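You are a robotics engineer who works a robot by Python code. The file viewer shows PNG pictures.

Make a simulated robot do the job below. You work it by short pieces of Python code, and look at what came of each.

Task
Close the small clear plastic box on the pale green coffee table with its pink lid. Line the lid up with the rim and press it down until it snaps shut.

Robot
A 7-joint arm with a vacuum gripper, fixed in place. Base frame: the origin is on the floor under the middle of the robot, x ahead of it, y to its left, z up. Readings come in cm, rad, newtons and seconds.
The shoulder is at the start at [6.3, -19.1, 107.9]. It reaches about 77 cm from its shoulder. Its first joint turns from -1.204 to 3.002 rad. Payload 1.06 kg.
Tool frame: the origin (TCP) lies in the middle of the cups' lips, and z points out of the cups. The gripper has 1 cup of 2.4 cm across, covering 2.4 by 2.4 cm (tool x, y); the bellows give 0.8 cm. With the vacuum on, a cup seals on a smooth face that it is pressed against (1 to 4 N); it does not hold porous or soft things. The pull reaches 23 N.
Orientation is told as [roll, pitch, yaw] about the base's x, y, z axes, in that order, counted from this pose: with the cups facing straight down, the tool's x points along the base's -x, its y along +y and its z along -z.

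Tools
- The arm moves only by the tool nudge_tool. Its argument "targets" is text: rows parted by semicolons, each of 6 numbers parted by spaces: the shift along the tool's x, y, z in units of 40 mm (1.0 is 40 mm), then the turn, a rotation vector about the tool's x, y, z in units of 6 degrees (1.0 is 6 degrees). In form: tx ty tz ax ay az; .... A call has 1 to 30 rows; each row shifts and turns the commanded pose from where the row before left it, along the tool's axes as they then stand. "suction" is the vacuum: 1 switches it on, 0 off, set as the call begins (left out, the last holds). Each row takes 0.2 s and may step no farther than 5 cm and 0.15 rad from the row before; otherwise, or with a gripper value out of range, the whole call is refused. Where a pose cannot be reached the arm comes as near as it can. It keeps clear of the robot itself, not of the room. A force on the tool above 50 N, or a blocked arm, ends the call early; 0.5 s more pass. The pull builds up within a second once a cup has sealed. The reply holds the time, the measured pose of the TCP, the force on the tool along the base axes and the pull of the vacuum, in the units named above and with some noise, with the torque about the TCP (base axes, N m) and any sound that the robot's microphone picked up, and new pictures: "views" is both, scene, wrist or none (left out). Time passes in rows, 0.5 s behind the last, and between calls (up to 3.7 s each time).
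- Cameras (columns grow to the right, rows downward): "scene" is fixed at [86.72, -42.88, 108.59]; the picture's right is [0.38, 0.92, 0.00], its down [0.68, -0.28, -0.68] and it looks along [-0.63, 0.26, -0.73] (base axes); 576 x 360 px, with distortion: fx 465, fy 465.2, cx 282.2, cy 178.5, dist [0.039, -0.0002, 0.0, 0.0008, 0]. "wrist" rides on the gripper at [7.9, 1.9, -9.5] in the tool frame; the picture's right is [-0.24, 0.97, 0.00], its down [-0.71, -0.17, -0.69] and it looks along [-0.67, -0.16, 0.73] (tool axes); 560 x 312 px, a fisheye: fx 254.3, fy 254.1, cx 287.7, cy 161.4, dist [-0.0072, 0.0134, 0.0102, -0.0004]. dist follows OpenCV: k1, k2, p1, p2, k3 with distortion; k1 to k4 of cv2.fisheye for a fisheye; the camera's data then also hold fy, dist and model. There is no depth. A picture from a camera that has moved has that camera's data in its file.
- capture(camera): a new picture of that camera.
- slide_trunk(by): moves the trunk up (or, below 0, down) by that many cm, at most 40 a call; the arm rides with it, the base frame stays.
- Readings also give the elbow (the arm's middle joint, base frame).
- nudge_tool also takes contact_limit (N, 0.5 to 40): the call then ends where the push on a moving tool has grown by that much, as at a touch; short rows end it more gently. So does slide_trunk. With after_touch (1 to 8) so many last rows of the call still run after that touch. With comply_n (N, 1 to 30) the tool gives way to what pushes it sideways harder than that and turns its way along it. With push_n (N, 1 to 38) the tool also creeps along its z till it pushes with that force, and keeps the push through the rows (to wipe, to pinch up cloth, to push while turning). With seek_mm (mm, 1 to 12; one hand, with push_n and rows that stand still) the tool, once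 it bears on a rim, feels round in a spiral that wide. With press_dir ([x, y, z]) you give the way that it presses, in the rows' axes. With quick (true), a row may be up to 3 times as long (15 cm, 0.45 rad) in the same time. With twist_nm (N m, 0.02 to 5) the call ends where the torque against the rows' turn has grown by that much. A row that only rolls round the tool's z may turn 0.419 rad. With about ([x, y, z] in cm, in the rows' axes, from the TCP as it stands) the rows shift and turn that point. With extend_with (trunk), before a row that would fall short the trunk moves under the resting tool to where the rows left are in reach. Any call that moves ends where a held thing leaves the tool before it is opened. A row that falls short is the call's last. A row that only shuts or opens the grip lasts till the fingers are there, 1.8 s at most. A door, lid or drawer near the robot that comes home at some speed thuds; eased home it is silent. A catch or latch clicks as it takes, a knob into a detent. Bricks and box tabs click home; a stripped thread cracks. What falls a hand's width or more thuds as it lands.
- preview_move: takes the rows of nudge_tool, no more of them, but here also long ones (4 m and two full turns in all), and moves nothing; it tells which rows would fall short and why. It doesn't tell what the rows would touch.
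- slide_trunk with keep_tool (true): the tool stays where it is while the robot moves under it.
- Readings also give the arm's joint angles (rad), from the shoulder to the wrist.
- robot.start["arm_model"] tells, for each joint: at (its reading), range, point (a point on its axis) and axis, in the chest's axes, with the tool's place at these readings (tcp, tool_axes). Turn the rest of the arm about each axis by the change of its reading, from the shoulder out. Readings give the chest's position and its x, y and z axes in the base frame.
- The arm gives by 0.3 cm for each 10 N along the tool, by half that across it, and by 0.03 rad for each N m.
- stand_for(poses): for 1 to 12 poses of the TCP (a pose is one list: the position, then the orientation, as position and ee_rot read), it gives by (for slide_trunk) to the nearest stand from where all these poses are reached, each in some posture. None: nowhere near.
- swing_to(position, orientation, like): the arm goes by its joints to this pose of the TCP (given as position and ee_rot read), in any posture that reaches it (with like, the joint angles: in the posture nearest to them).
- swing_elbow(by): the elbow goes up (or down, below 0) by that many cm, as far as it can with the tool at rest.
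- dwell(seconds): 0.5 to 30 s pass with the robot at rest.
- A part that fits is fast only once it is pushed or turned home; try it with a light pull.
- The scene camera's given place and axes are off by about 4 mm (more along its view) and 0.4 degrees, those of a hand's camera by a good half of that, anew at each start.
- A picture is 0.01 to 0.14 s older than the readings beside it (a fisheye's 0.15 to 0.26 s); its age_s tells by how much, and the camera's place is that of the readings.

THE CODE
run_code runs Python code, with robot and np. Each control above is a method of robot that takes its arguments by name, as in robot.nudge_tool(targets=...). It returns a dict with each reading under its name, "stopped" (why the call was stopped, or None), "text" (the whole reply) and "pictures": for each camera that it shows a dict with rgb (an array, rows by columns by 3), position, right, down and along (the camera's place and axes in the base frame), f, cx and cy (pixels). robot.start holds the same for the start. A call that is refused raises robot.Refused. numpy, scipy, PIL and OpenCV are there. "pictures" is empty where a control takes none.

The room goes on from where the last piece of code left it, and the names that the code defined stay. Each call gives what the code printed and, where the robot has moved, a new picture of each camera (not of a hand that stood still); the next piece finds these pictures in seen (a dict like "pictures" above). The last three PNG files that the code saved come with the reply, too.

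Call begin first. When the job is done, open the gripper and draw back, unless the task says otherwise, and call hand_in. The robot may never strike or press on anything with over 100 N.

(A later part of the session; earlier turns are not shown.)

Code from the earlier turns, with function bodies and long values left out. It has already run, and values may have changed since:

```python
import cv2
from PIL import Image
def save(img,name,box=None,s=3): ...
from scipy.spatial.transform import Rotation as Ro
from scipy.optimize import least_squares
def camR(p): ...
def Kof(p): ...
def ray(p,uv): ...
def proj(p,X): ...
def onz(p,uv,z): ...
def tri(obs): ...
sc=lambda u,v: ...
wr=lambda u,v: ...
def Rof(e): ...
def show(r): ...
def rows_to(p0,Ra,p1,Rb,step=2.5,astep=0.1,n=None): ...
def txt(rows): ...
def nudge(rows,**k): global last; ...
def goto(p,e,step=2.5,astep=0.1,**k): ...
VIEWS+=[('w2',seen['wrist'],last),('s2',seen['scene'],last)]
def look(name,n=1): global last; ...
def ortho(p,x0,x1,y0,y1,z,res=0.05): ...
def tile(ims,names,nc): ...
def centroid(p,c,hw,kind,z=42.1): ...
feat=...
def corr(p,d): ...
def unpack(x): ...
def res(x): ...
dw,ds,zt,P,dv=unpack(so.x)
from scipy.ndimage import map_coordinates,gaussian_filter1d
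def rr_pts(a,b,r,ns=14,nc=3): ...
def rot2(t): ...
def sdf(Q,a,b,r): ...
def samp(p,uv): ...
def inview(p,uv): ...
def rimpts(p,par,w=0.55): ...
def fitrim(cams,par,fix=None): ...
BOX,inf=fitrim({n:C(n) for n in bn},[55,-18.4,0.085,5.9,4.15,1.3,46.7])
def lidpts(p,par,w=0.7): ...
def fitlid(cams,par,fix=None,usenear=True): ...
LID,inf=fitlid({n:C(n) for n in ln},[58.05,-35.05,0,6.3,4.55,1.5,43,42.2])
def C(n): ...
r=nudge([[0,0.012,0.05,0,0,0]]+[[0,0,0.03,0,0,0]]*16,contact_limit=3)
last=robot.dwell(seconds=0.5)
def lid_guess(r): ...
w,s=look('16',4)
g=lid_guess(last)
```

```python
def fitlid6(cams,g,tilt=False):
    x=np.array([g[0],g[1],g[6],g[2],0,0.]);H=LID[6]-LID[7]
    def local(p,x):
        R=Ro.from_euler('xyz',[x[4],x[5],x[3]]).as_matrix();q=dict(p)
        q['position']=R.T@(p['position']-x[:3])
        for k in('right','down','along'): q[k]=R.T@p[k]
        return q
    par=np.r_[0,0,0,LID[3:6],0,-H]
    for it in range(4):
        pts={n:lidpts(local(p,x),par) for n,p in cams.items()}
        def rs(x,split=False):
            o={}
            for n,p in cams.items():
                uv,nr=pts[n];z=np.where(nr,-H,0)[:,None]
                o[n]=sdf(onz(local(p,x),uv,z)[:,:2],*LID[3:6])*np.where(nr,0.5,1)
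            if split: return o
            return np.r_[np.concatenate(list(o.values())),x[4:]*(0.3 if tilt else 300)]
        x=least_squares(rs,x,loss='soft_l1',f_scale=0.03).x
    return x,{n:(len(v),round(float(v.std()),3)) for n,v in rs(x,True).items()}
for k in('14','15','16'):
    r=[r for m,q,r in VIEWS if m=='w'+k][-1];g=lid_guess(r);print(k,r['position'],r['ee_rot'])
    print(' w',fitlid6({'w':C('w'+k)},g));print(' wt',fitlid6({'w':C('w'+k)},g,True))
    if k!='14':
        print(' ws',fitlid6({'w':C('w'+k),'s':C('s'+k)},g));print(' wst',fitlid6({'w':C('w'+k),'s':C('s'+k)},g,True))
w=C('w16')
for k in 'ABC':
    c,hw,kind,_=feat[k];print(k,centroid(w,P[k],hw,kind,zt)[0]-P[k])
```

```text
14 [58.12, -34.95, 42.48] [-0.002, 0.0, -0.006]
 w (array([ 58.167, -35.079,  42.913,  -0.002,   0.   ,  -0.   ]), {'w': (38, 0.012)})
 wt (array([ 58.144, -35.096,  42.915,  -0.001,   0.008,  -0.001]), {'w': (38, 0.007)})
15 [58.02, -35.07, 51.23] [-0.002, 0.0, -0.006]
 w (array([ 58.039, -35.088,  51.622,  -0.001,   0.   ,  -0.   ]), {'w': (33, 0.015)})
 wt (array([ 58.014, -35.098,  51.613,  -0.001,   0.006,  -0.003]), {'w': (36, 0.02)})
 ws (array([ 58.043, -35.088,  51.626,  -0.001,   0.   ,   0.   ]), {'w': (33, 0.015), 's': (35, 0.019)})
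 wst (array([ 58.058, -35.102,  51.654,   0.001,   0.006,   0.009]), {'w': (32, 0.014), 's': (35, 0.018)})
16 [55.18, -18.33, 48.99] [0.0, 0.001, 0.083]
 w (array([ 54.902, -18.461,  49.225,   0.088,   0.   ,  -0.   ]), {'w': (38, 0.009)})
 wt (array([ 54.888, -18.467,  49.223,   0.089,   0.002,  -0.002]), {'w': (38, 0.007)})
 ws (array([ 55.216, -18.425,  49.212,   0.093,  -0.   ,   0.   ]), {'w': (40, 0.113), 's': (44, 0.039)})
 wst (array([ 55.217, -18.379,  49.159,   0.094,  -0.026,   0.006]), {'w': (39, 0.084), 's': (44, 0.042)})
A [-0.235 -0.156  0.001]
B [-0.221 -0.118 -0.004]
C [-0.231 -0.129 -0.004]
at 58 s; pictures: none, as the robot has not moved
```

```python
def chk(k):
    r=[r for m,q,r in VIEWS if m=='w'+k][-1];g=lid_guess(r);g[6:]-=0.2;print(k,r['position'],r['ee_rot'])
    w=C('w'+k);e=[]
    for f in 'ABC':
        c,hw,kind,_=feat[f];e.append(centroid(w,P[f],hw,kind,zt)[0]-P[f])
    print(' stain err',np.array(e)[:,:2].ravel())
    xw=fitlid6({'w':w},g)[0];print(' w',xw, 'lid-tcp',xw[:3]-r['position'])
    g[6]=xw[2];g[7]=xw[2]-(LID[6]-LID[7])
    print(' s',fitlid({'a':C('s'+k)},g,g)[0][:3])
for i in range(6):
    last=robot.dwell(seconds=0.5);print(last['t'],last['position'],last['ee_rot'],last['chest position'])
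w,s=look('17',4);chk('17')
w,s=look('18',4);chk('18')
```

```text
59.0 [55.18, -18.34, 48.99] [0.0, 0.001, 0.083] [11.87, -0.04, 78.54]
59.5 [55.18, -18.34, 48.99] [0.0, 0.001, 0.083] [11.87, -0.04, 78.54]
60.0 [55.18, -18.33, 48.99] [0.0, 0.001, 0.083] [11.87, -0.04, 78.54]
60.5 [55.18, -18.34, 48.99] [0.0, 0.001, 0.083] [11.87, -0.04, 78.54]
61.0 [55.18, -18.33, 48.99] [0.0, 0.001, 0.083] [11.87, -0.04, 78.54]
61.5 [55.18, -18.34, 48.99] [0.0, 0.001, 0.083] [11.87, -0.04, 78.54]
17 [55.18, -18.34, 48.99] [0.0, 0.001, 0.083]
 stain err [-0.235 -0.14  -0.22  -0.108 -0.232 -0.115]
 w [ 54.902 -18.462  49.172   0.088   0.     -0.   ] lid-tcp [-0.278 -0.122  0.182]
 s [ 55.269 -18.387   0.095]
18 [55.18, -18.34, 48.99] [0.0, 0.001, 0.083]
 stain err [-0.232 -0.143 -0.219 -0.102 -0.228 -0.112]
 w [ 54.901 -18.462  49.169   0.088   0.     -0.   ] lid-tcp [-0.279 -0.122  0.179]
 s [ 55.27  -18.387   0.095]
at 63 s; pictures: scene, wrist
```

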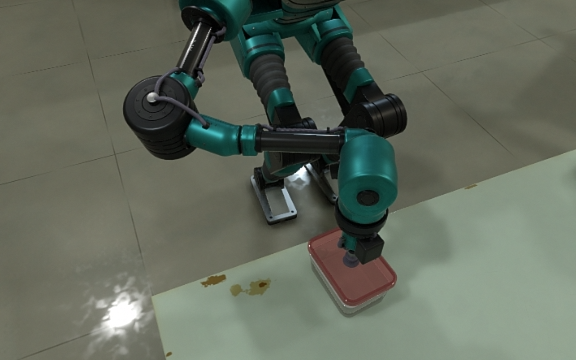

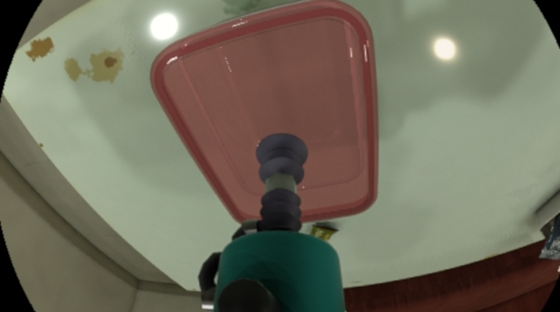

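```python
for n,p,r in VIEWS:
    if n[0]=='w':
        R=Rof(r['ee_rot']);print(n,R.T@(p['position']-r['position']),R.T@p['along'],R.T@p['right'])
def enh(im):
    g=im.mean(2);h=cv2.GaussianBlur(g,(0,0),1.5)-cv2.GaussianBlur(g,(0,0),10)
    return np.repeat(np.clip(128+h*15,0,255)[...,None],3,2)
def overlay(n,z,par,res=0.02,e=True,cam=None):
    x0,y0=47,-24.5
    im=ortho(cam or C(n),x0,63,y0,-12,z,res)
    im=np.clip(enh(im) if e else im*1.3,0,255).astype(np.uint8).copy()
    Pp,N=rr_pts(*par[3:6],ns=20,nc=5);Pp=Pp@rot2(par[2]).T+par[:2]
    for q in Pp: cv2.circle(im,(int(round((q[1]-y0)/res)),int(round((q[0]-x0)/res))),2,(0,255,0),-1)
    return im
Image.fromarray(np.hstack([overlay('w18',BOX[6],BOX),overlay('s18',BOX[6],BOX)])).save('a.png')
```

```text
w0 [ 8.02   1.7   -9.508] [-0.665 -0.163  0.729] [-0.237  0.972  0.001]
w1 [ 7.781  1.771 -9.487] [-0.665 -0.162  0.729] [-0.237  0.972 -0.   ]
w2 [ 7.85   1.911 -9.182] [-0.666 -0.16   0.729] [-0.234  0.972 -0.   ]
w3 [ 7.87   1.79  -9.538] [-0.666 -0.163  0.728] [-0.236  0.972  0.002]
w4 [ 7.89   1.789 -9.448] [-0.666 -0.164  0.728] [-0.237  0.972  0.002]
w5 [ 7.73   1.84  -9.578] [-0.666 -0.163  0.728] [-0.237  0.972  0.   ]
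w6 [ 7.66   2.089 -9.468] [-0.667 -0.162  0.728] [-0.234  0.972  0.002]
w7 [ 7.862  1.841 -9.478] [-0.665 -0.16   0.73 ] [-0.236  0.972 -0.001]
w8 [ 7.943  1.836 -9.489] [-0.667 -0.163  0.727] [-0.237  0.971  0.   ]
w9 [ 8.009  1.86  -9.484] [-0.667 -0.16   0.728] [-0.234  0.972 -0.001]
w10 [ 7.844  1.923 -9.483] [-0.667 -0.159  0.728] [-0.234  0.972 -0.002]
w11 [ 7.855  2.013 -9.481] [-0.666 -0.162  0.729] [-0.235  0.972  0.001]
w12 [ 7.933  1.854 -9.476] [-0.666 -0.162  0.728] [-0.236  0.972  0.   ]
w13 [ 7.704  1.724 -9.466] [-0.666 -0.163  0.728] [-0.236  0.972  0.001]
w14 [ 7.71   1.685 -9.463] [-0.664 -0.161  0.73 ] [-0.236  0.972  0.   ]
w15 [ 7.711  1.785 -9.504] [-0.665 -0.162  0.729] [-0.234  0.972  0.002]
w16 [ 8.047  1.692 -9.402] [-0.667 -0.161  0.728] [-0.234  0.972  0.001]
w17 [ 8.046  1.702 -9.402] [-0.667 -0.161  0.728] [-0.234  0.972  0.001]
w18 [ 8.046  1.702 -9.402] [-0.667 -0.161  0.728] [-0.234  0.972  0.001]
at 63 s; pictures: a.png
```

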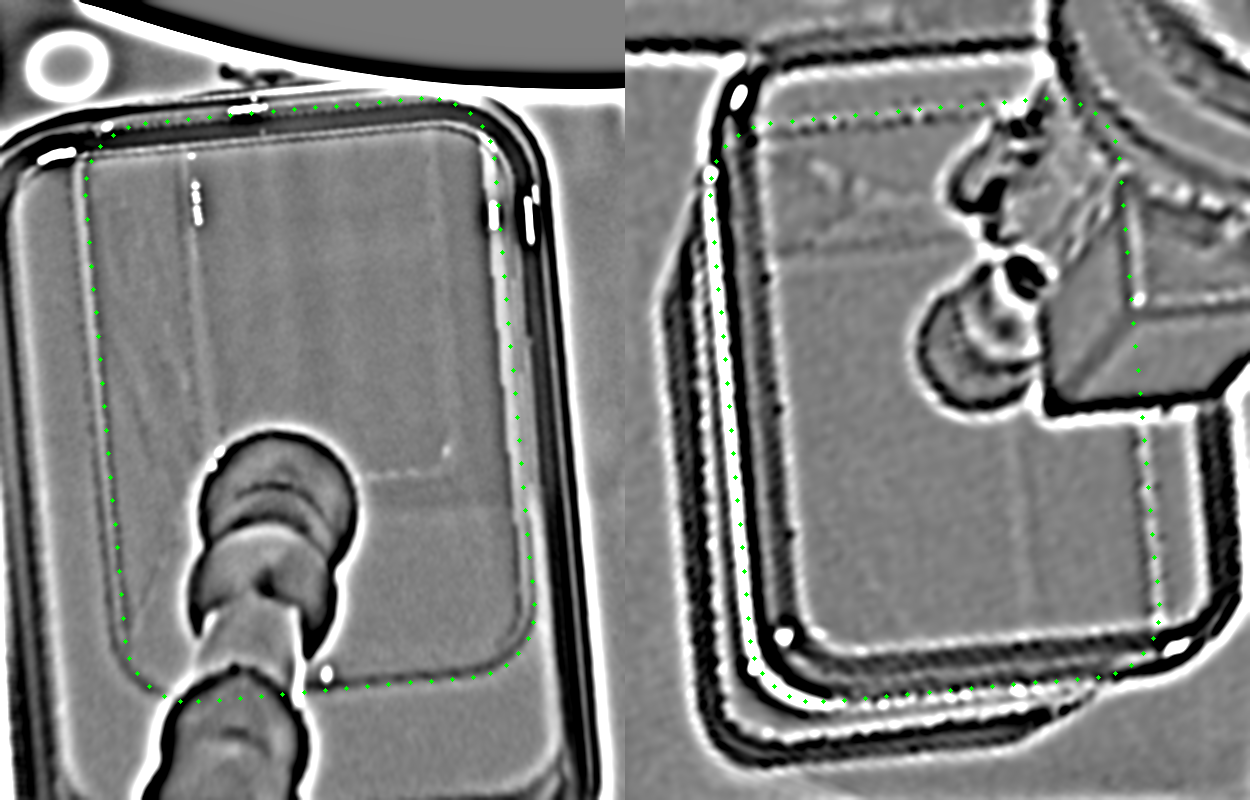

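```python
def rel(d,dyaw=0,n=1,**k):
    R=Rof(last['ee_rot']);v=R.T@np.array(d,float)/4/n
    return nudge([list(v)+[0,0,-dyaw/np.radians(6)/n]]*n,**k)
rel([-0.2,0.04,-1.0],-0.002,n=4)
last=robot.dwell(seconds=1)
w,s=look('19',5);chk('19')
Image.fromarray(np.hstack([overlay('w19',BOX[6],BOX),overlay('s19',BOX[6],BOX)])).save('a.png')
save(w['rgb'],'b.png',(130,0,410,240),5);save(s['rgb'],'c.png',(290,210,410,330),8)
```

```text
{'t': 63.7, 'position': [55.11, -18.23, 47.93], 'ee_rot': [0.0, 0.001, 0.083], 'force': [0.2, -0.3, -0.2], 'wrist_torque': [0.01, -0.01, -0.03], 'pull': 23.4, 'stopped': None} []
19 [55.11, -18.24, 47.94] [0.0, 0.001, 0.083]
 stain err [ 0.001 -0.168  0.015 -0.156  0.004 -0.161]
 w [ 55.015 -18.306  48.159   0.089   0.     -0.   ] lid-tcp [-0.095 -0.066  0.219]
 s [ 55.18  -18.286   0.094]
at 65 s; pictures: scene, wrist, a.png, b.png, c.png
```

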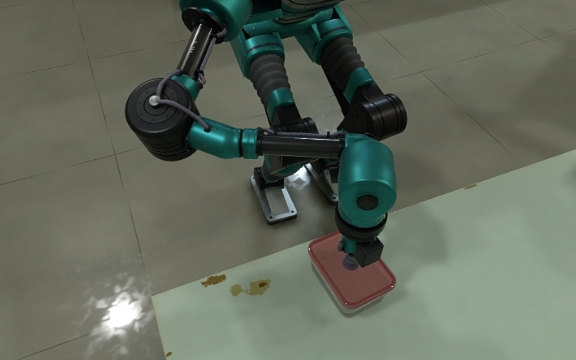

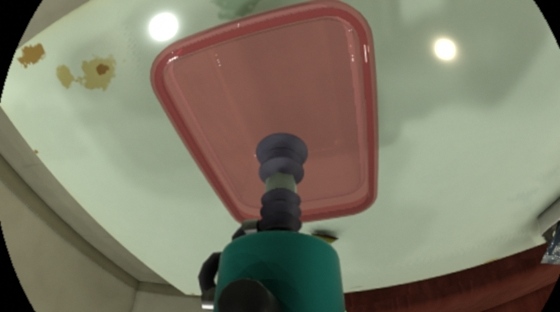

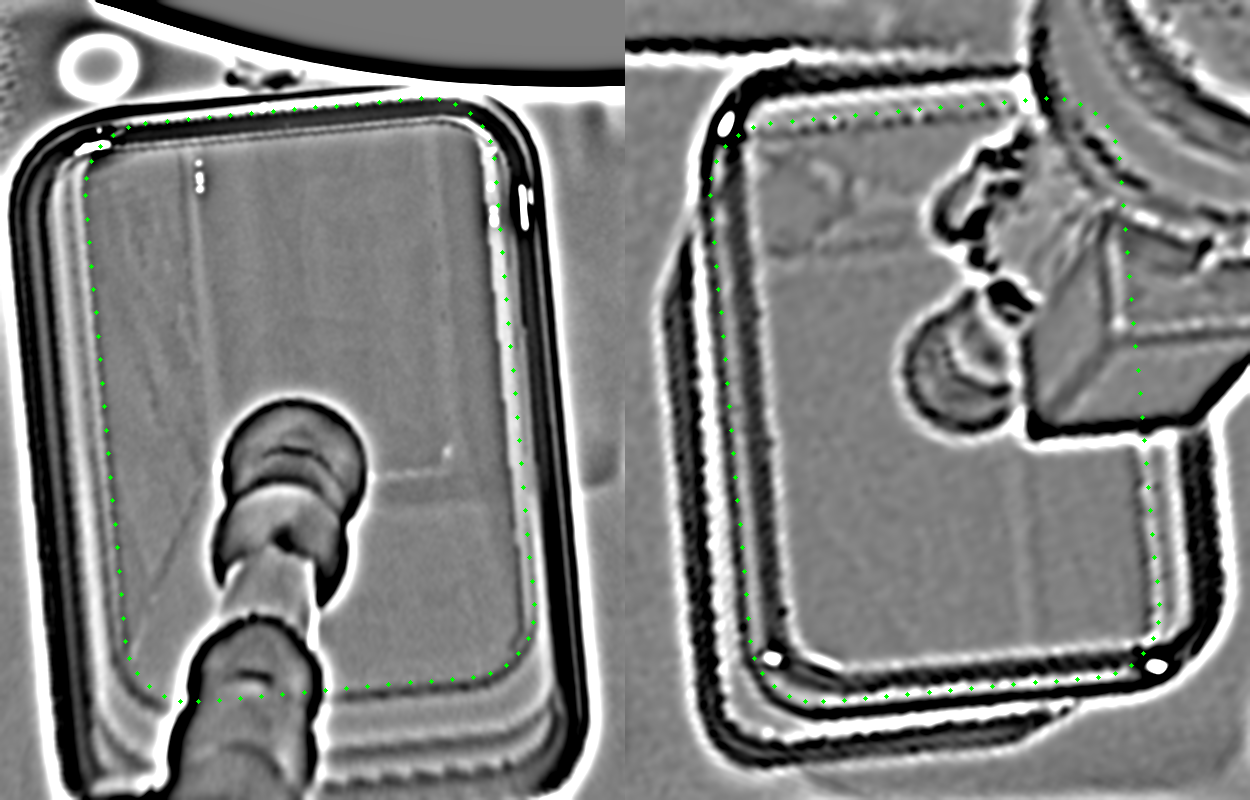

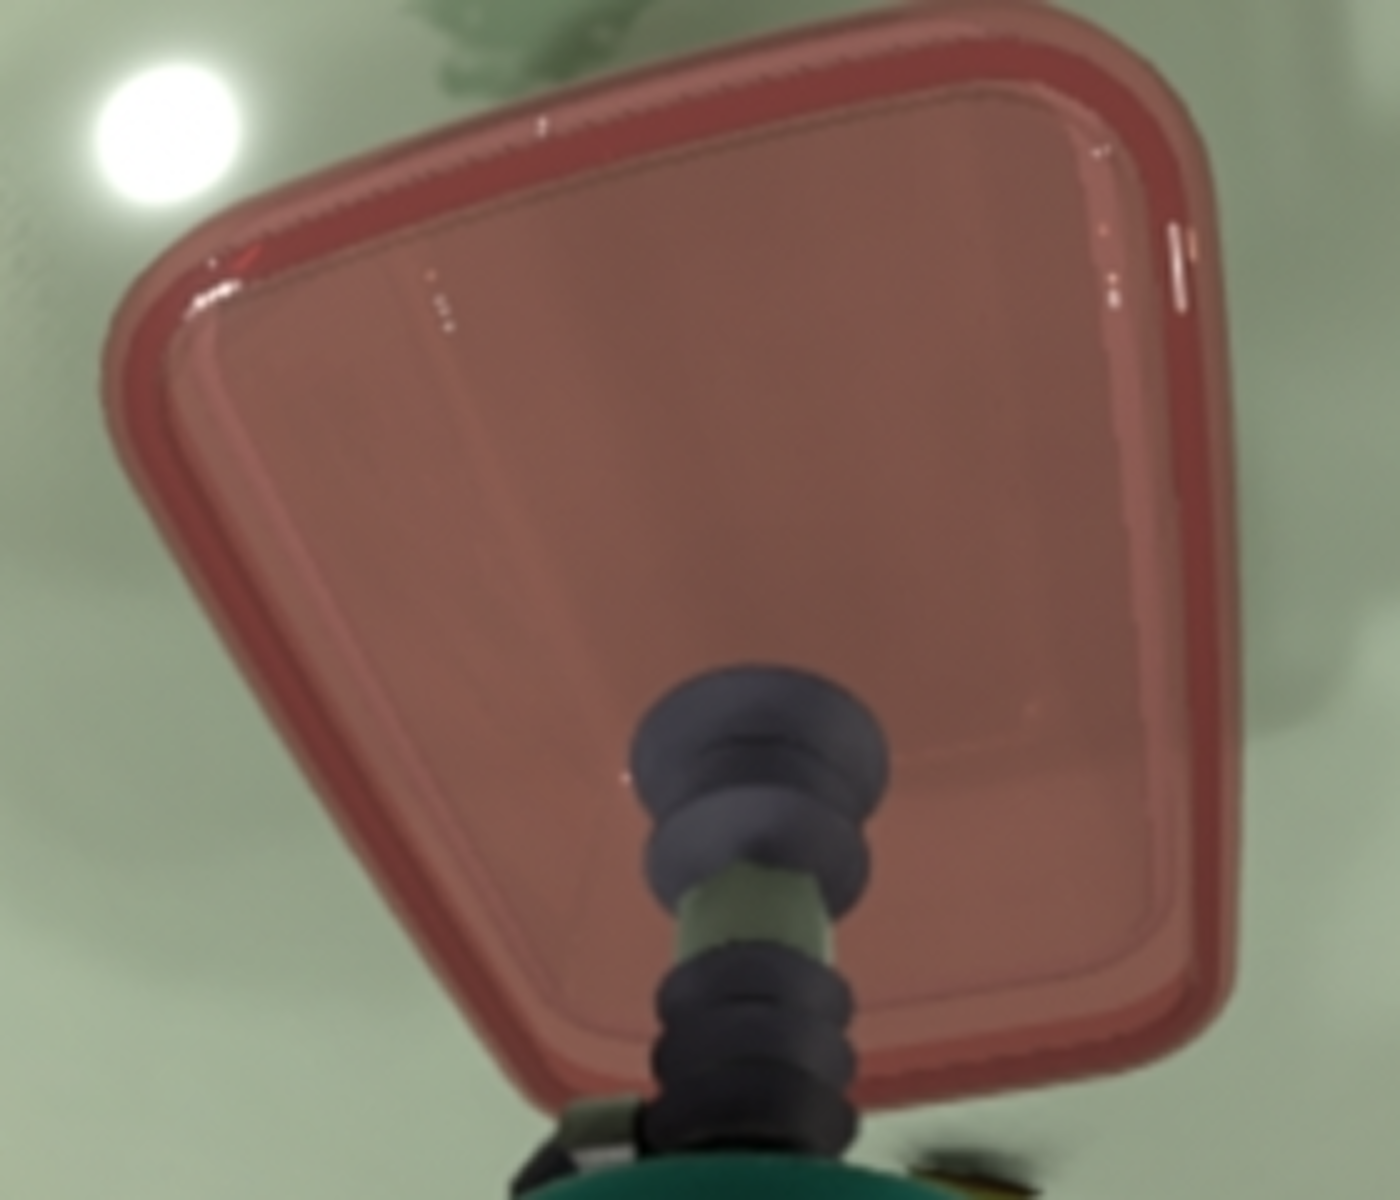

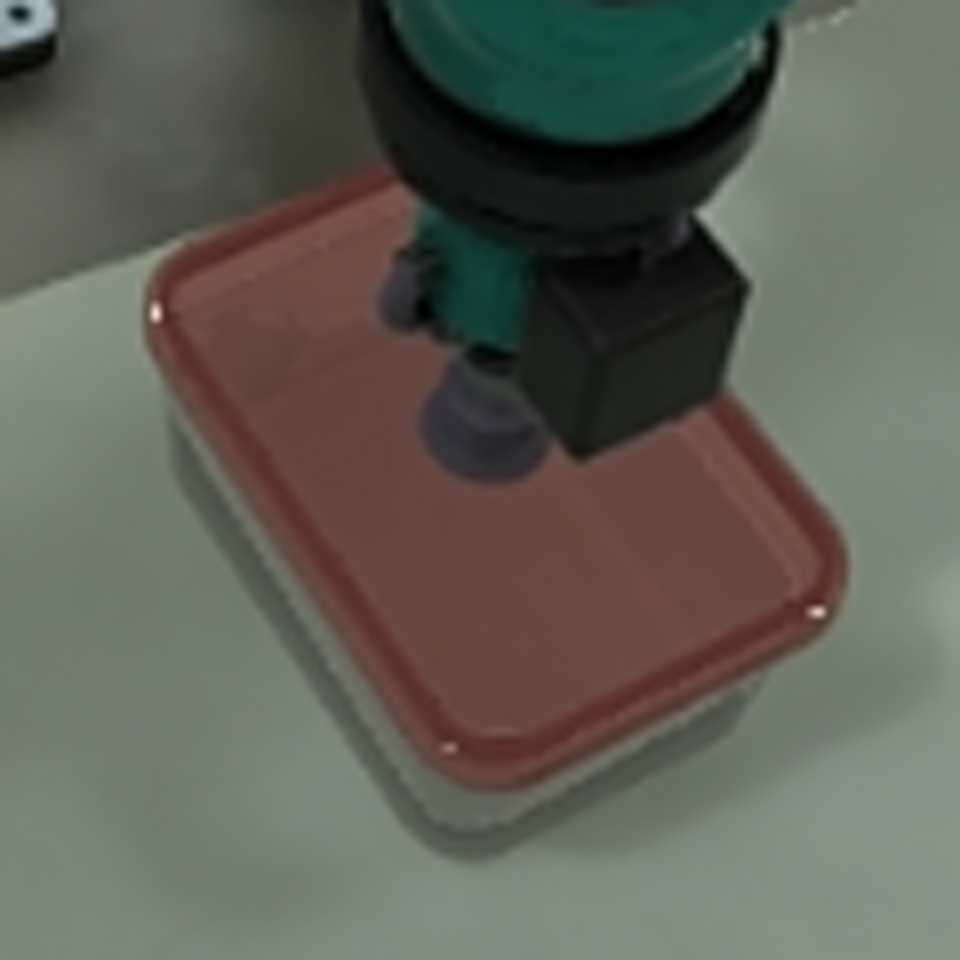

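```python
def rim_thru(p,par,w=0.36):
    cx,cy,th,a,b,r,z=par
    Pl,Nl=rr_pts(a,b,r);Pp=Pl@rot2(th).T+[cx,cy];N=Nl@rot2(th).T
    ts=np.arange(-w,w+.001,0.02);out=[];L=[]
    for q,n,nl in zip(Pp,N,Nl):
        if nl[0]<-0.1: continue
        X=np.c_[q+ts[:,None]*n,np.full(len(ts),z)];uv=proj(p,X)
        if not inview(p,uv): continue
        c=samp(p,uv)
        if c.max()>175: continue
        f=gaussian_filter1d((c[:,1]-c[:,2])/c.sum(1),2)
        base=np.linspace(f[:3].mean(),f[-3:].mean(),len(f));g=base-f
        if g.max()<0.004: continue
        ww=np.clip(g-0.5*g.max(),0,None);t=(ww*ts).sum()/ww.sum()
        out.append(proj(p,np.r_[q+t*n,z])[0]);L.append((nl[0],nl[1],t))
    return np.array(out),np.array(L)
def refine(k,box=None):
    box=BOX if box is None else box
    w=C('w'+k);st={f:centroid(w,P[f],feat[f][1],feat[f][2],zt)[1] for f in'ABC'}
    uv,L=rim_thru(w,box)
    for side in((1,0),(0,1),(0,-1)):
        m=(np.abs(L[:,:2]-side).sum(1)<0.01);print('  side',side,m.sum(),np.round(L[m,2],2))
    def cam(x):
        q=corr(w,np.r_[0,0,0,x[3:]]);q['position']=w['position']+x[:3];return q
    def rs(x):
        q=cam(x)
        r=[(proj(q,P[f])[0]-st[f])/0.3 for f in st]
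        r.append(sdf((onz(q,uv,box[6])[:,:2]-box[:2])@rot2(box[2]),*box[3:6])/0.06)
        r+=[x[:3]/0.12,x[3:]/0.002]
        return np.concatenate(r)
    so=least_squares(rs,np.zeros(6),loss='soft_l1');print('  cam corr',so.x,'res',rs(so.x)[:6].round(1))
    q=cam(so.x);r=[r for m,_,r in VIEWS if m=='w'+k][-1];g=lid_guess(r);g[6:]-=0.2
    print('  lid',fitlid6({'w':q},g)[0],'box',box[:3]);return q
for k in('18','19'): print(k);refine(k)
```

```text
18
  side (1, 0) 0 []
  side (0, 1) 13 [-0.11 -0.11 -0.14 -0.11 -0.1  -0.12 -0.1  -0.09 -0.1  -0.12 -0.11 -0.09 -0.14]
  side (0, -1) 14 [0.12 0.12 0.1  0.11 0.11 0.13 0.11 0.12 0.08 0.12 0.14 0.11 0.09 0.07]
  cam corr [ 0.216  0.132 -0.003  0.     0.     0.001] res [ 0.8  0.  -0.5  0.  -0.2  0.2]
  lid [ 55.119 -18.333  49.168   0.088   0.     -0.   ] box [ 54.994 -18.313   0.09 ]
19
  side (1, 0) 4 [-0.   -0.04 -0.03 -0.02]
  side (0, 1) 12 [-0.17 -0.15 -0.1  -0.13 -0.12 -0.14 -0.08 -0.14 -0.12 -0.14 -0.13 -0.11]
  side (0, -1) 14 [0.17 0.15 0.15 0.12 0.15 0.14 0.17 0.16 0.14 0.14 0.13 0.1  0.12 0.11]
  cam corr [ 0.016  0.136 -0.019  0.     0.001 -0.001] res [ 0.5 -0.1 -0.5 -0.1 -0.   0.2]
  lid [ 55.03  -18.178  48.141   0.088   0.     -0.   ] box [ 54.994 -18.313   0.09 ]
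at 65 s; pictures: none, as the robot has not moved
```

```python
rel([-0.07,-0.11,-0.15],0.001,n=2)
last=robot.dwell(seconds=1)
w,s=look('20',5);chk('20');refine('20');
```

```text
{'t': 65.7, 'position': [55.08, -18.45, 47.84], 'ee_rot': [0.0, 0.001, 0.083], 'force': [-0.4, -0.2, 0.1], 'wrist_torque': [0.0, 0.01, 0.0], 'pull': 22.8, 'stopped': None} []
20 [55.08, -18.45, 47.84] [0.0, 0.001, 0.083]
 stain err [-0.025 -0.039  0.003  0.019 -0.023 -0.006]
 w [ 54.967 -18.428  47.953   0.088   0.     -0.   ] lid-tcp [-0.113  0.022  0.113]
 s [ 55.074 -18.401   0.093]
  side (1, 0) 4 [-0.07 -0.07 -0.08 -0.11]
  side (0, 1) 3 [-0.14 -0.15 -0.11]
  side (0, -1) 14 [0.08 0.08 0.05 0.06 0.09 0.09 0.04 0.09 0.06 0.09 0.07 0.08 0.06 0.06]
  cam corr [ 0.005  0.113  0.056 -0.     0.001  0.001] res [ 0.3  0.1 -0.4 -0.1 -0.1  0.3]
  lid [ 54.967 -18.325  48.008   0.089   0.     -0.   ] box [ 54.994 -18.313   0.09 ]
at 67 s; pictures: scene, wrist
```

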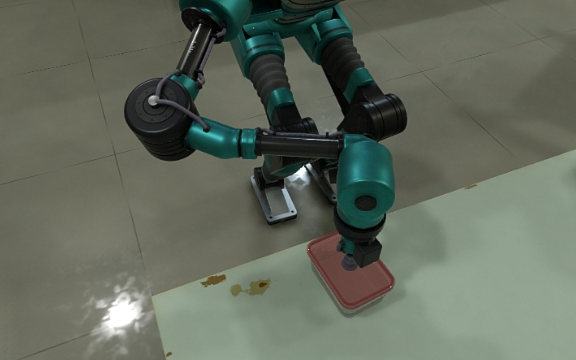

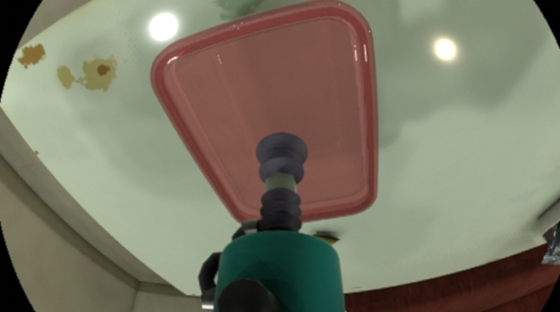

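```python
r=nudge([[0,0,0.025,0,0,0]]*16,contact_limit=4)
last=robot.dwell(seconds=1);print(last['text'])
w,s=look('21',5);chk('21')
save(w['rgb'],'b.png',(130,0,410,240),5);save(s['rgb'],'c.png',(290,210,410,330),8)
```

```text
{'t': 69.3, 'position': [54.86, -18.33, 47.37], 'ee_rot': [0.0, 0.001, 0.083], 'force': [-0.6, 0.1, 1.1], 'wrist_torque': [-0.02, -0.02, 0.0], 'pull': 22.8, 'stopped': "stopped in row 8: the force on the tool changed by as much as was asked; the commanded pose now lies on the row's line, as far along as the tool got"} ["stopped in row 8: the force on the tool changed by as much as was asked; the commanded pose now lies on the row's line, as far along as the tool got"]
t: 70.3
position: [54.78, -18.64, 47.34]
ee_rot: [0.0, 0.001, 0.083]
force: [-0.6, -0.5, -0.1]
mean force: [-0.27, -0.27, 0.51]
wrist_torque: [0.02, -0.02, -0.02]
pull: 23.1
joint angles: [1.843, 0.789, -1.285, 1.906, 1.19, -1.593, 0.974]
elbow: [33.62, -38.7, 66.04]
trunk travel left (down, up): [-7.5, 41.8]
chest position: [11.87, -0.04, 78.54]
chest axes: [[0.6945, 0.0, -0.7195], [0.0, 1.0, 0.0], [0.7195, 0.0, 0.6945]]
21 [54.78, -18.64, 47.34] [0.0, 0.001, 0.083]
 stain err [ 0.028 -0.006  0.046  0.015  0.029  0.003]
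 w [ 54.865 -18.486  47.602   0.089   0.     -0.   ] lid-tcp [0.085 0.154 0.262]
 s [ 54.96  -18.607   0.088]
at 71 s; pictures: scene, wrist, b.png, c.png
```

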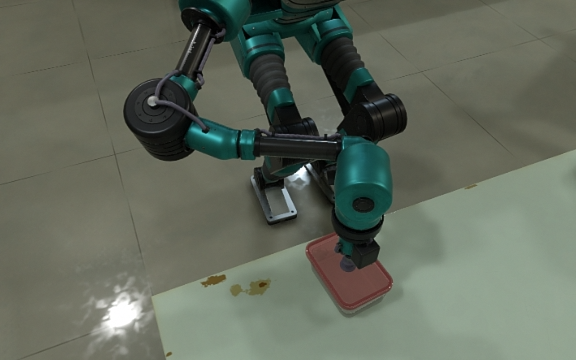

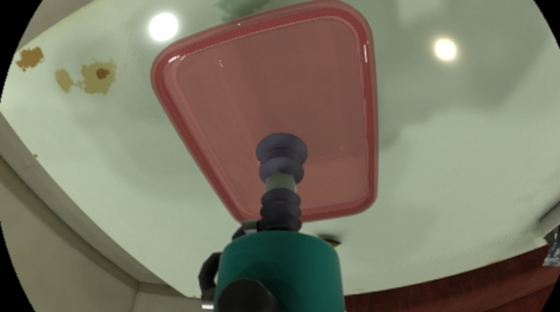

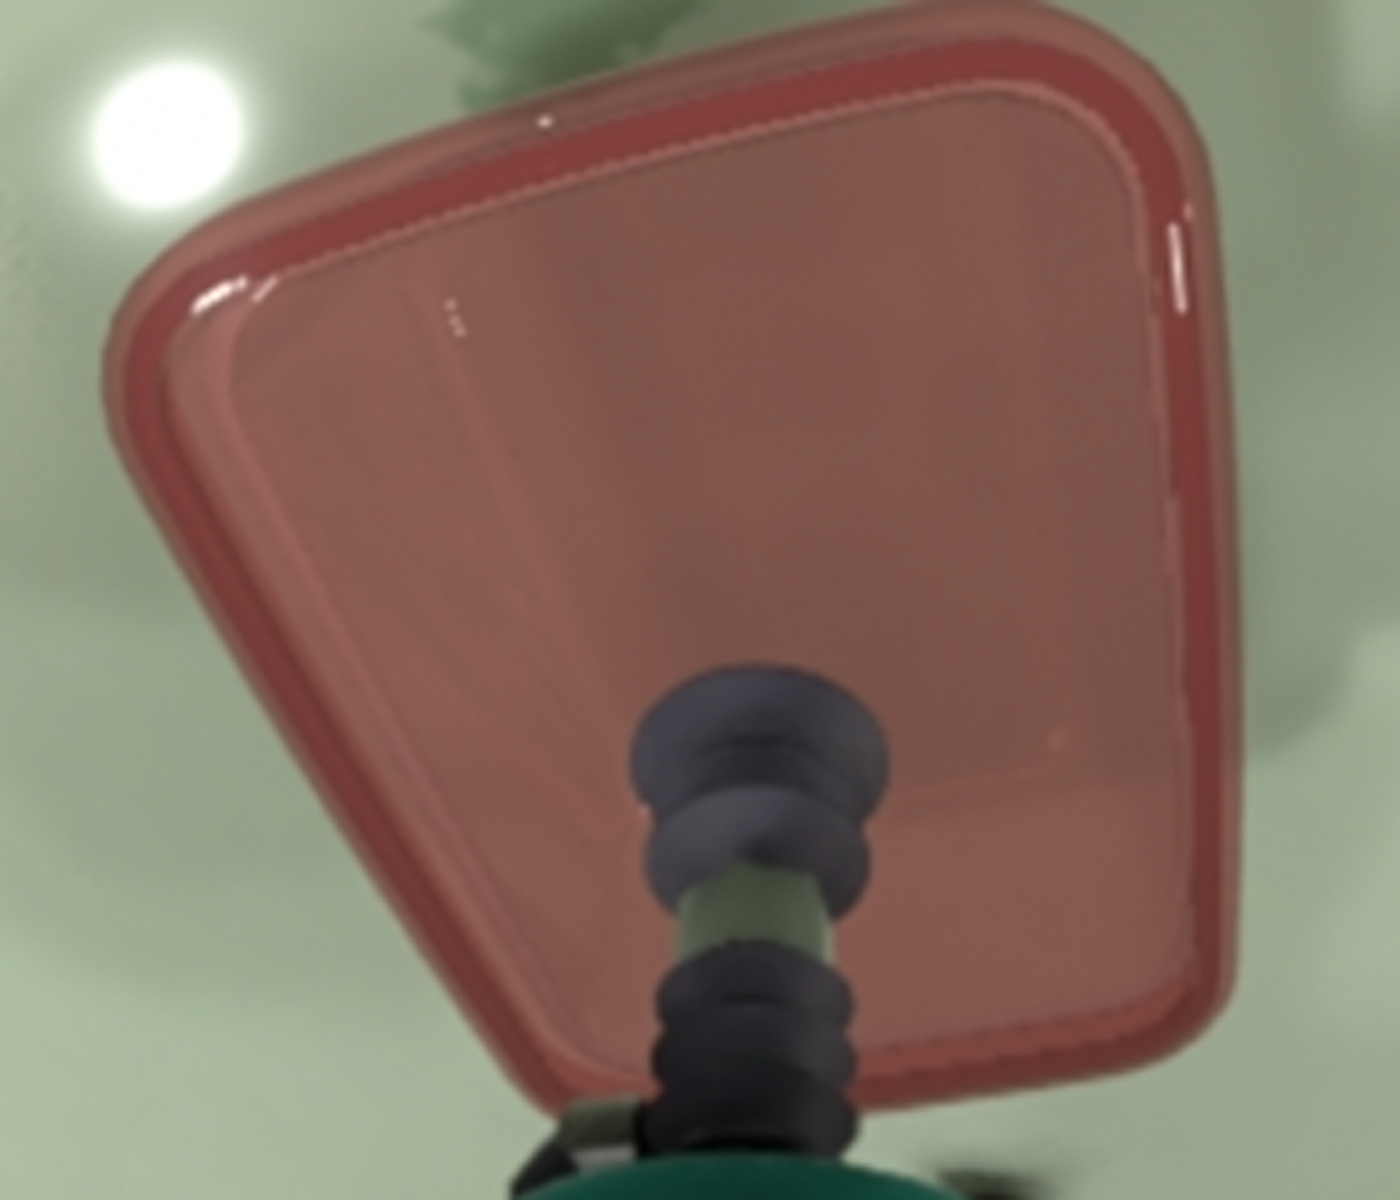

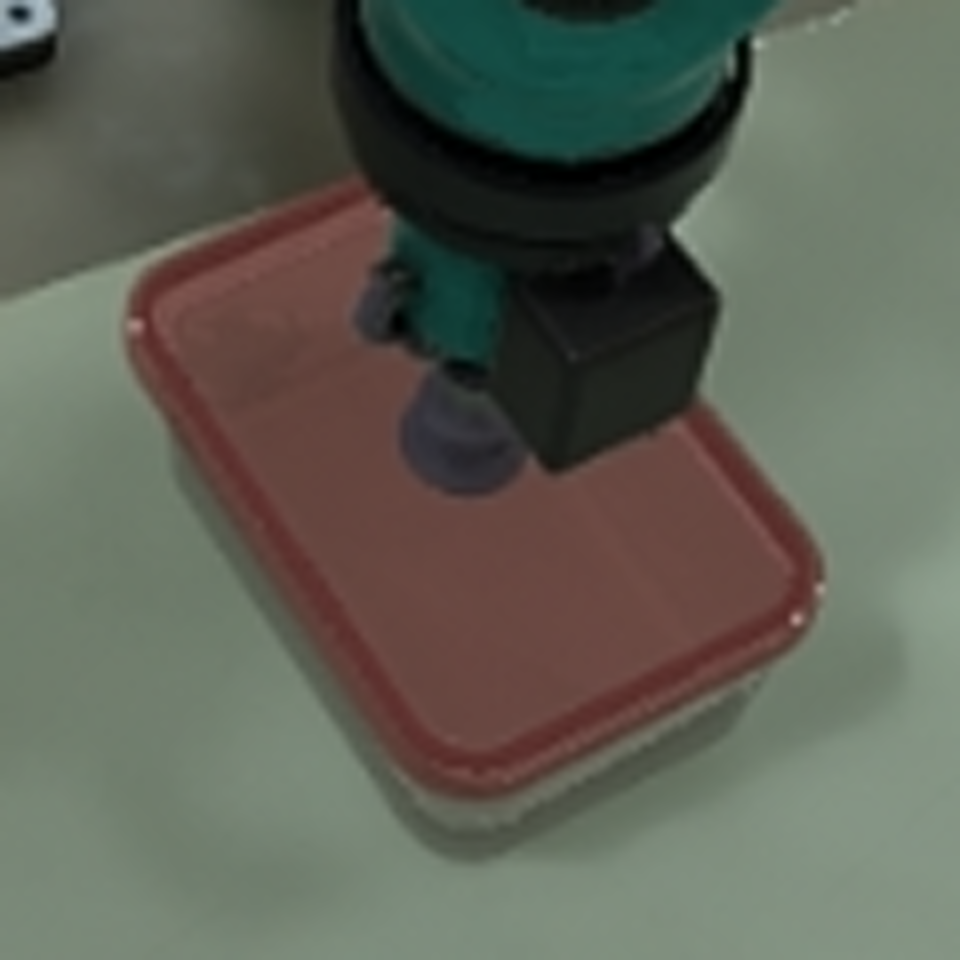

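```python
rel([0,0,0.2]);rel([0.12,0.19,0],n=1)
last=robot.dwell(seconds=1)
w,s=look('22',5);chk('22');refine('22');
Image.fromarray(np.hstack([overlay('w22',BOX[6],BOX),overlay('s22',BOX[6],BOX)])).save('a.png')
G=lambda n:[q for m,q,r in VIEWS if m==n][-1]
Image.fromarray(tile([ortho(C(n),50,63,-25,-12,zt,0.025)*1.4 for n in('s3','s20','s22')],('s3','s20','s22'),3)).save('b.png')
```

```text
{'t': 71.3, 'position': [55.03, -18.49, 47.46], 'ee_rot': [0.0, 0.001, 0.083], 'force': [-0.3, 0.0, -0.5], 'wrist_torque': [-0.02, 0.02, 0.0], 'pull': 22.3, 'stopped': None} []
{'t': 71.8, 'position': [54.91, -18.41, 47.61], 'ee_rot': [0.0, 0.001, 0.083], 'force': [1.3, -0.2, -0.6], 'wrist_torque': [-0.01, -0.03, -0.01], 'pull': 23.1, 'stopped': None} []
22 [54.91, -18.41, 47.61] [0.0, 0.001, 0.083]
 stain err [-0.03  -0.042 -0.019 -0.011 -0.033 -0.029]
 w [ 54.952 -18.403  47.726   0.087   0.     -0.   ] lid-tcp [0.042 0.007 0.116]
 s [ 55.088 -18.454   0.093]
  side (1, 0) 4 [-0.03 -0.08 -0.1  -0.05]
  side (0, 1) 4 [-0.04 -0.12 -0.14  0.2 ]
  side (0, -1) 14 [0.08 0.06 0.06 0.06 0.06 0.1  0.09 0.07 0.05 0.07 0.03 0.11 0.   0.06]
  cam corr [0.028 0.085 0.022 0.    0.001 0.   ] res [ 0.  -0.1 -0.3  0.1 -0.   0.2]
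  lid [ 54.977 -18.328  47.749   0.087   0.     -0.   ] box [ 54.994 -18.313   0.09 ]
at 73 s; pictures: scene, wrist, a.png, b.png
```

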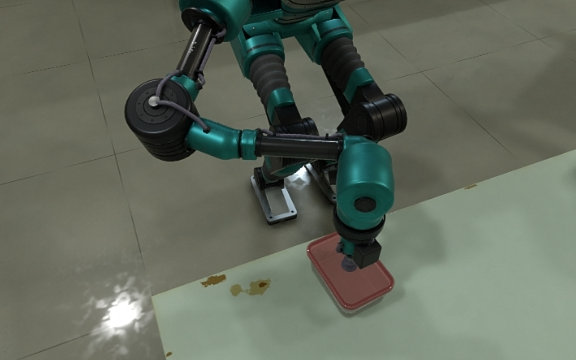

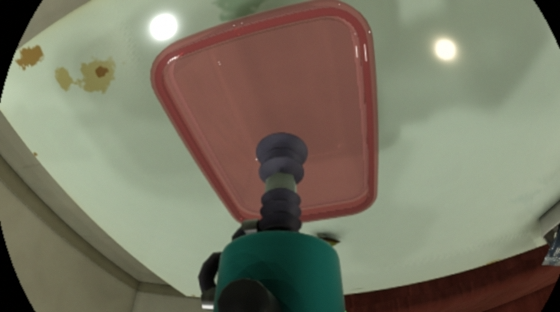

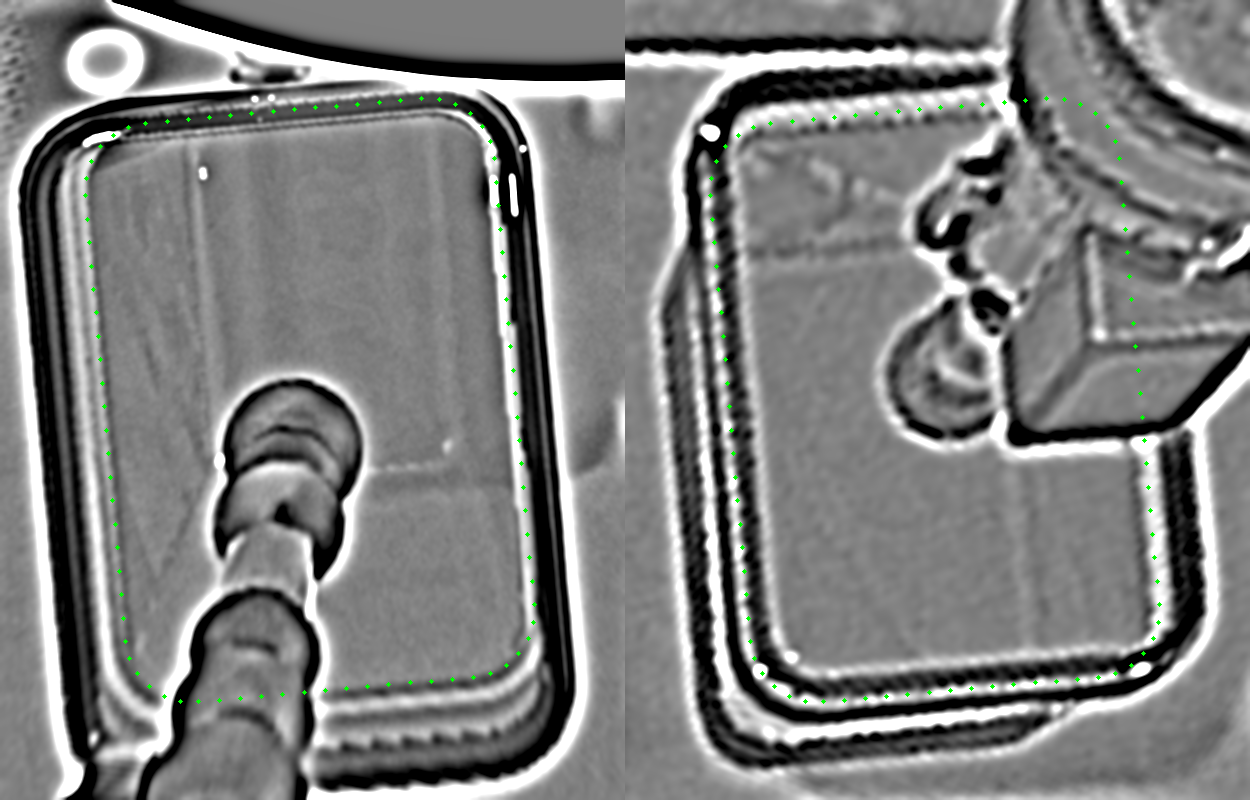

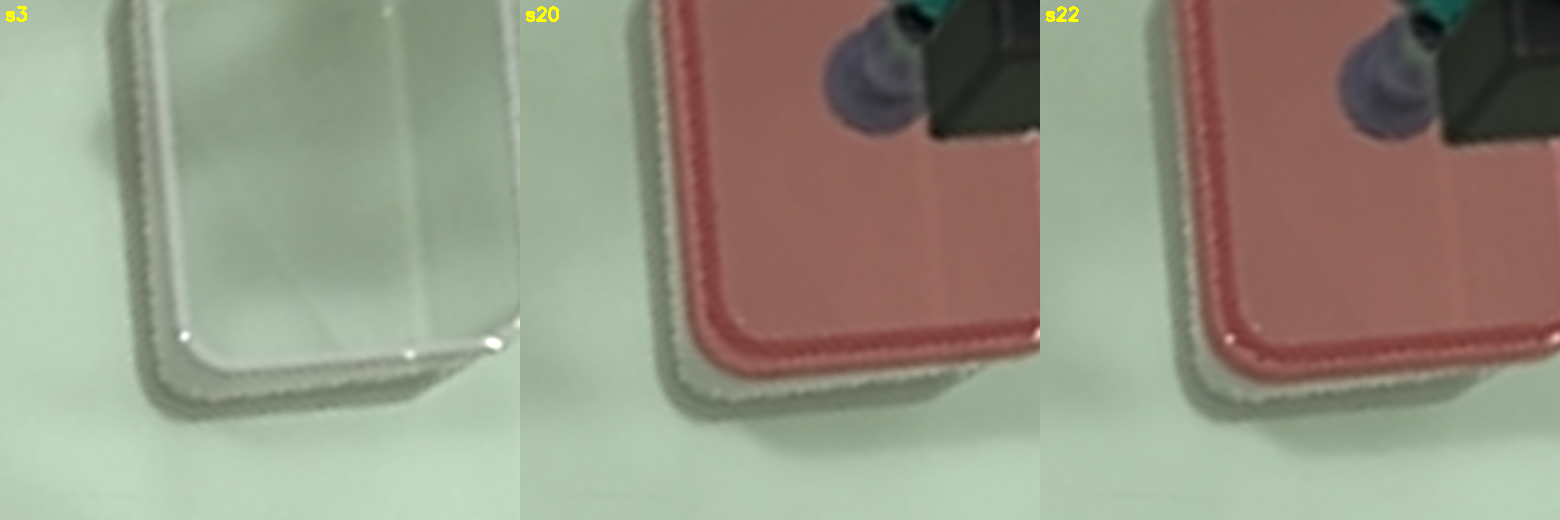

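```python
rel([0,0.04,-0.3],n=3)
last=robot.dwell(seconds=1);print(last['mean force'] if 'mean force' in last else last['text'])
w,s=look('23',5);chk('23');refine('23');show(last)
save(w['rgb'],'b.png',(130,0,410,240),5);save(s['rgb'],'c.png',(290,210,410,330),8)
```

```text
{'t': 74.3, 'position': [55.15, -18.48, 47.24], 'ee_rot': [0.0, 0.001, 0.083], 'force': [1.0, 0.9, -0.2], 'wrist_torque': [0.0, -0.01, 0.0], 'pull': 22.7, 'stopped': None} []
[-0.12, 0.1, 0.04]
23 [55.15, -18.49, 47.23] [0.0, 0.001, 0.083]
 stain err [ 0.026 -0.11   0.007 -0.136  0.018 -0.125]
 w [ 55.121 -18.303  47.565   0.087   0.     -0.   ] lid-tcp [-0.029  0.187  0.335]
 s [ 55.28  -18.438   0.092]
  side (1, 0) 0 []
  side (0, 1) 0 []
  side (0, -1) 11 [0.05 0.06 0.12 0.08 0.1  0.09 0.1  0.09 0.1  0.1  0.11]
  cam corr [-0.015  0.053 -0.045 -0.    -0.     0.   ] res [ 0.1 -0.2  0.   0.  -0.   0.1]
  lid [ 55.104 -18.244  47.517   0.088   0.     -0.   ] box [ 54.994 -18.313   0.09 ]
{'t': 75.8, 'position': [55.15, -18.49, 47.23], 'ee_rot': [0.0, 0.001, 0.083], 'force': [-0.5, 0.4, 0.9], 'wrist_torque': [0.01, 0.01, -0.04], 'pull': 22.8, 'stopped': None} []
at 76 s; pictures: scene, wrist, b.png, c.png
```

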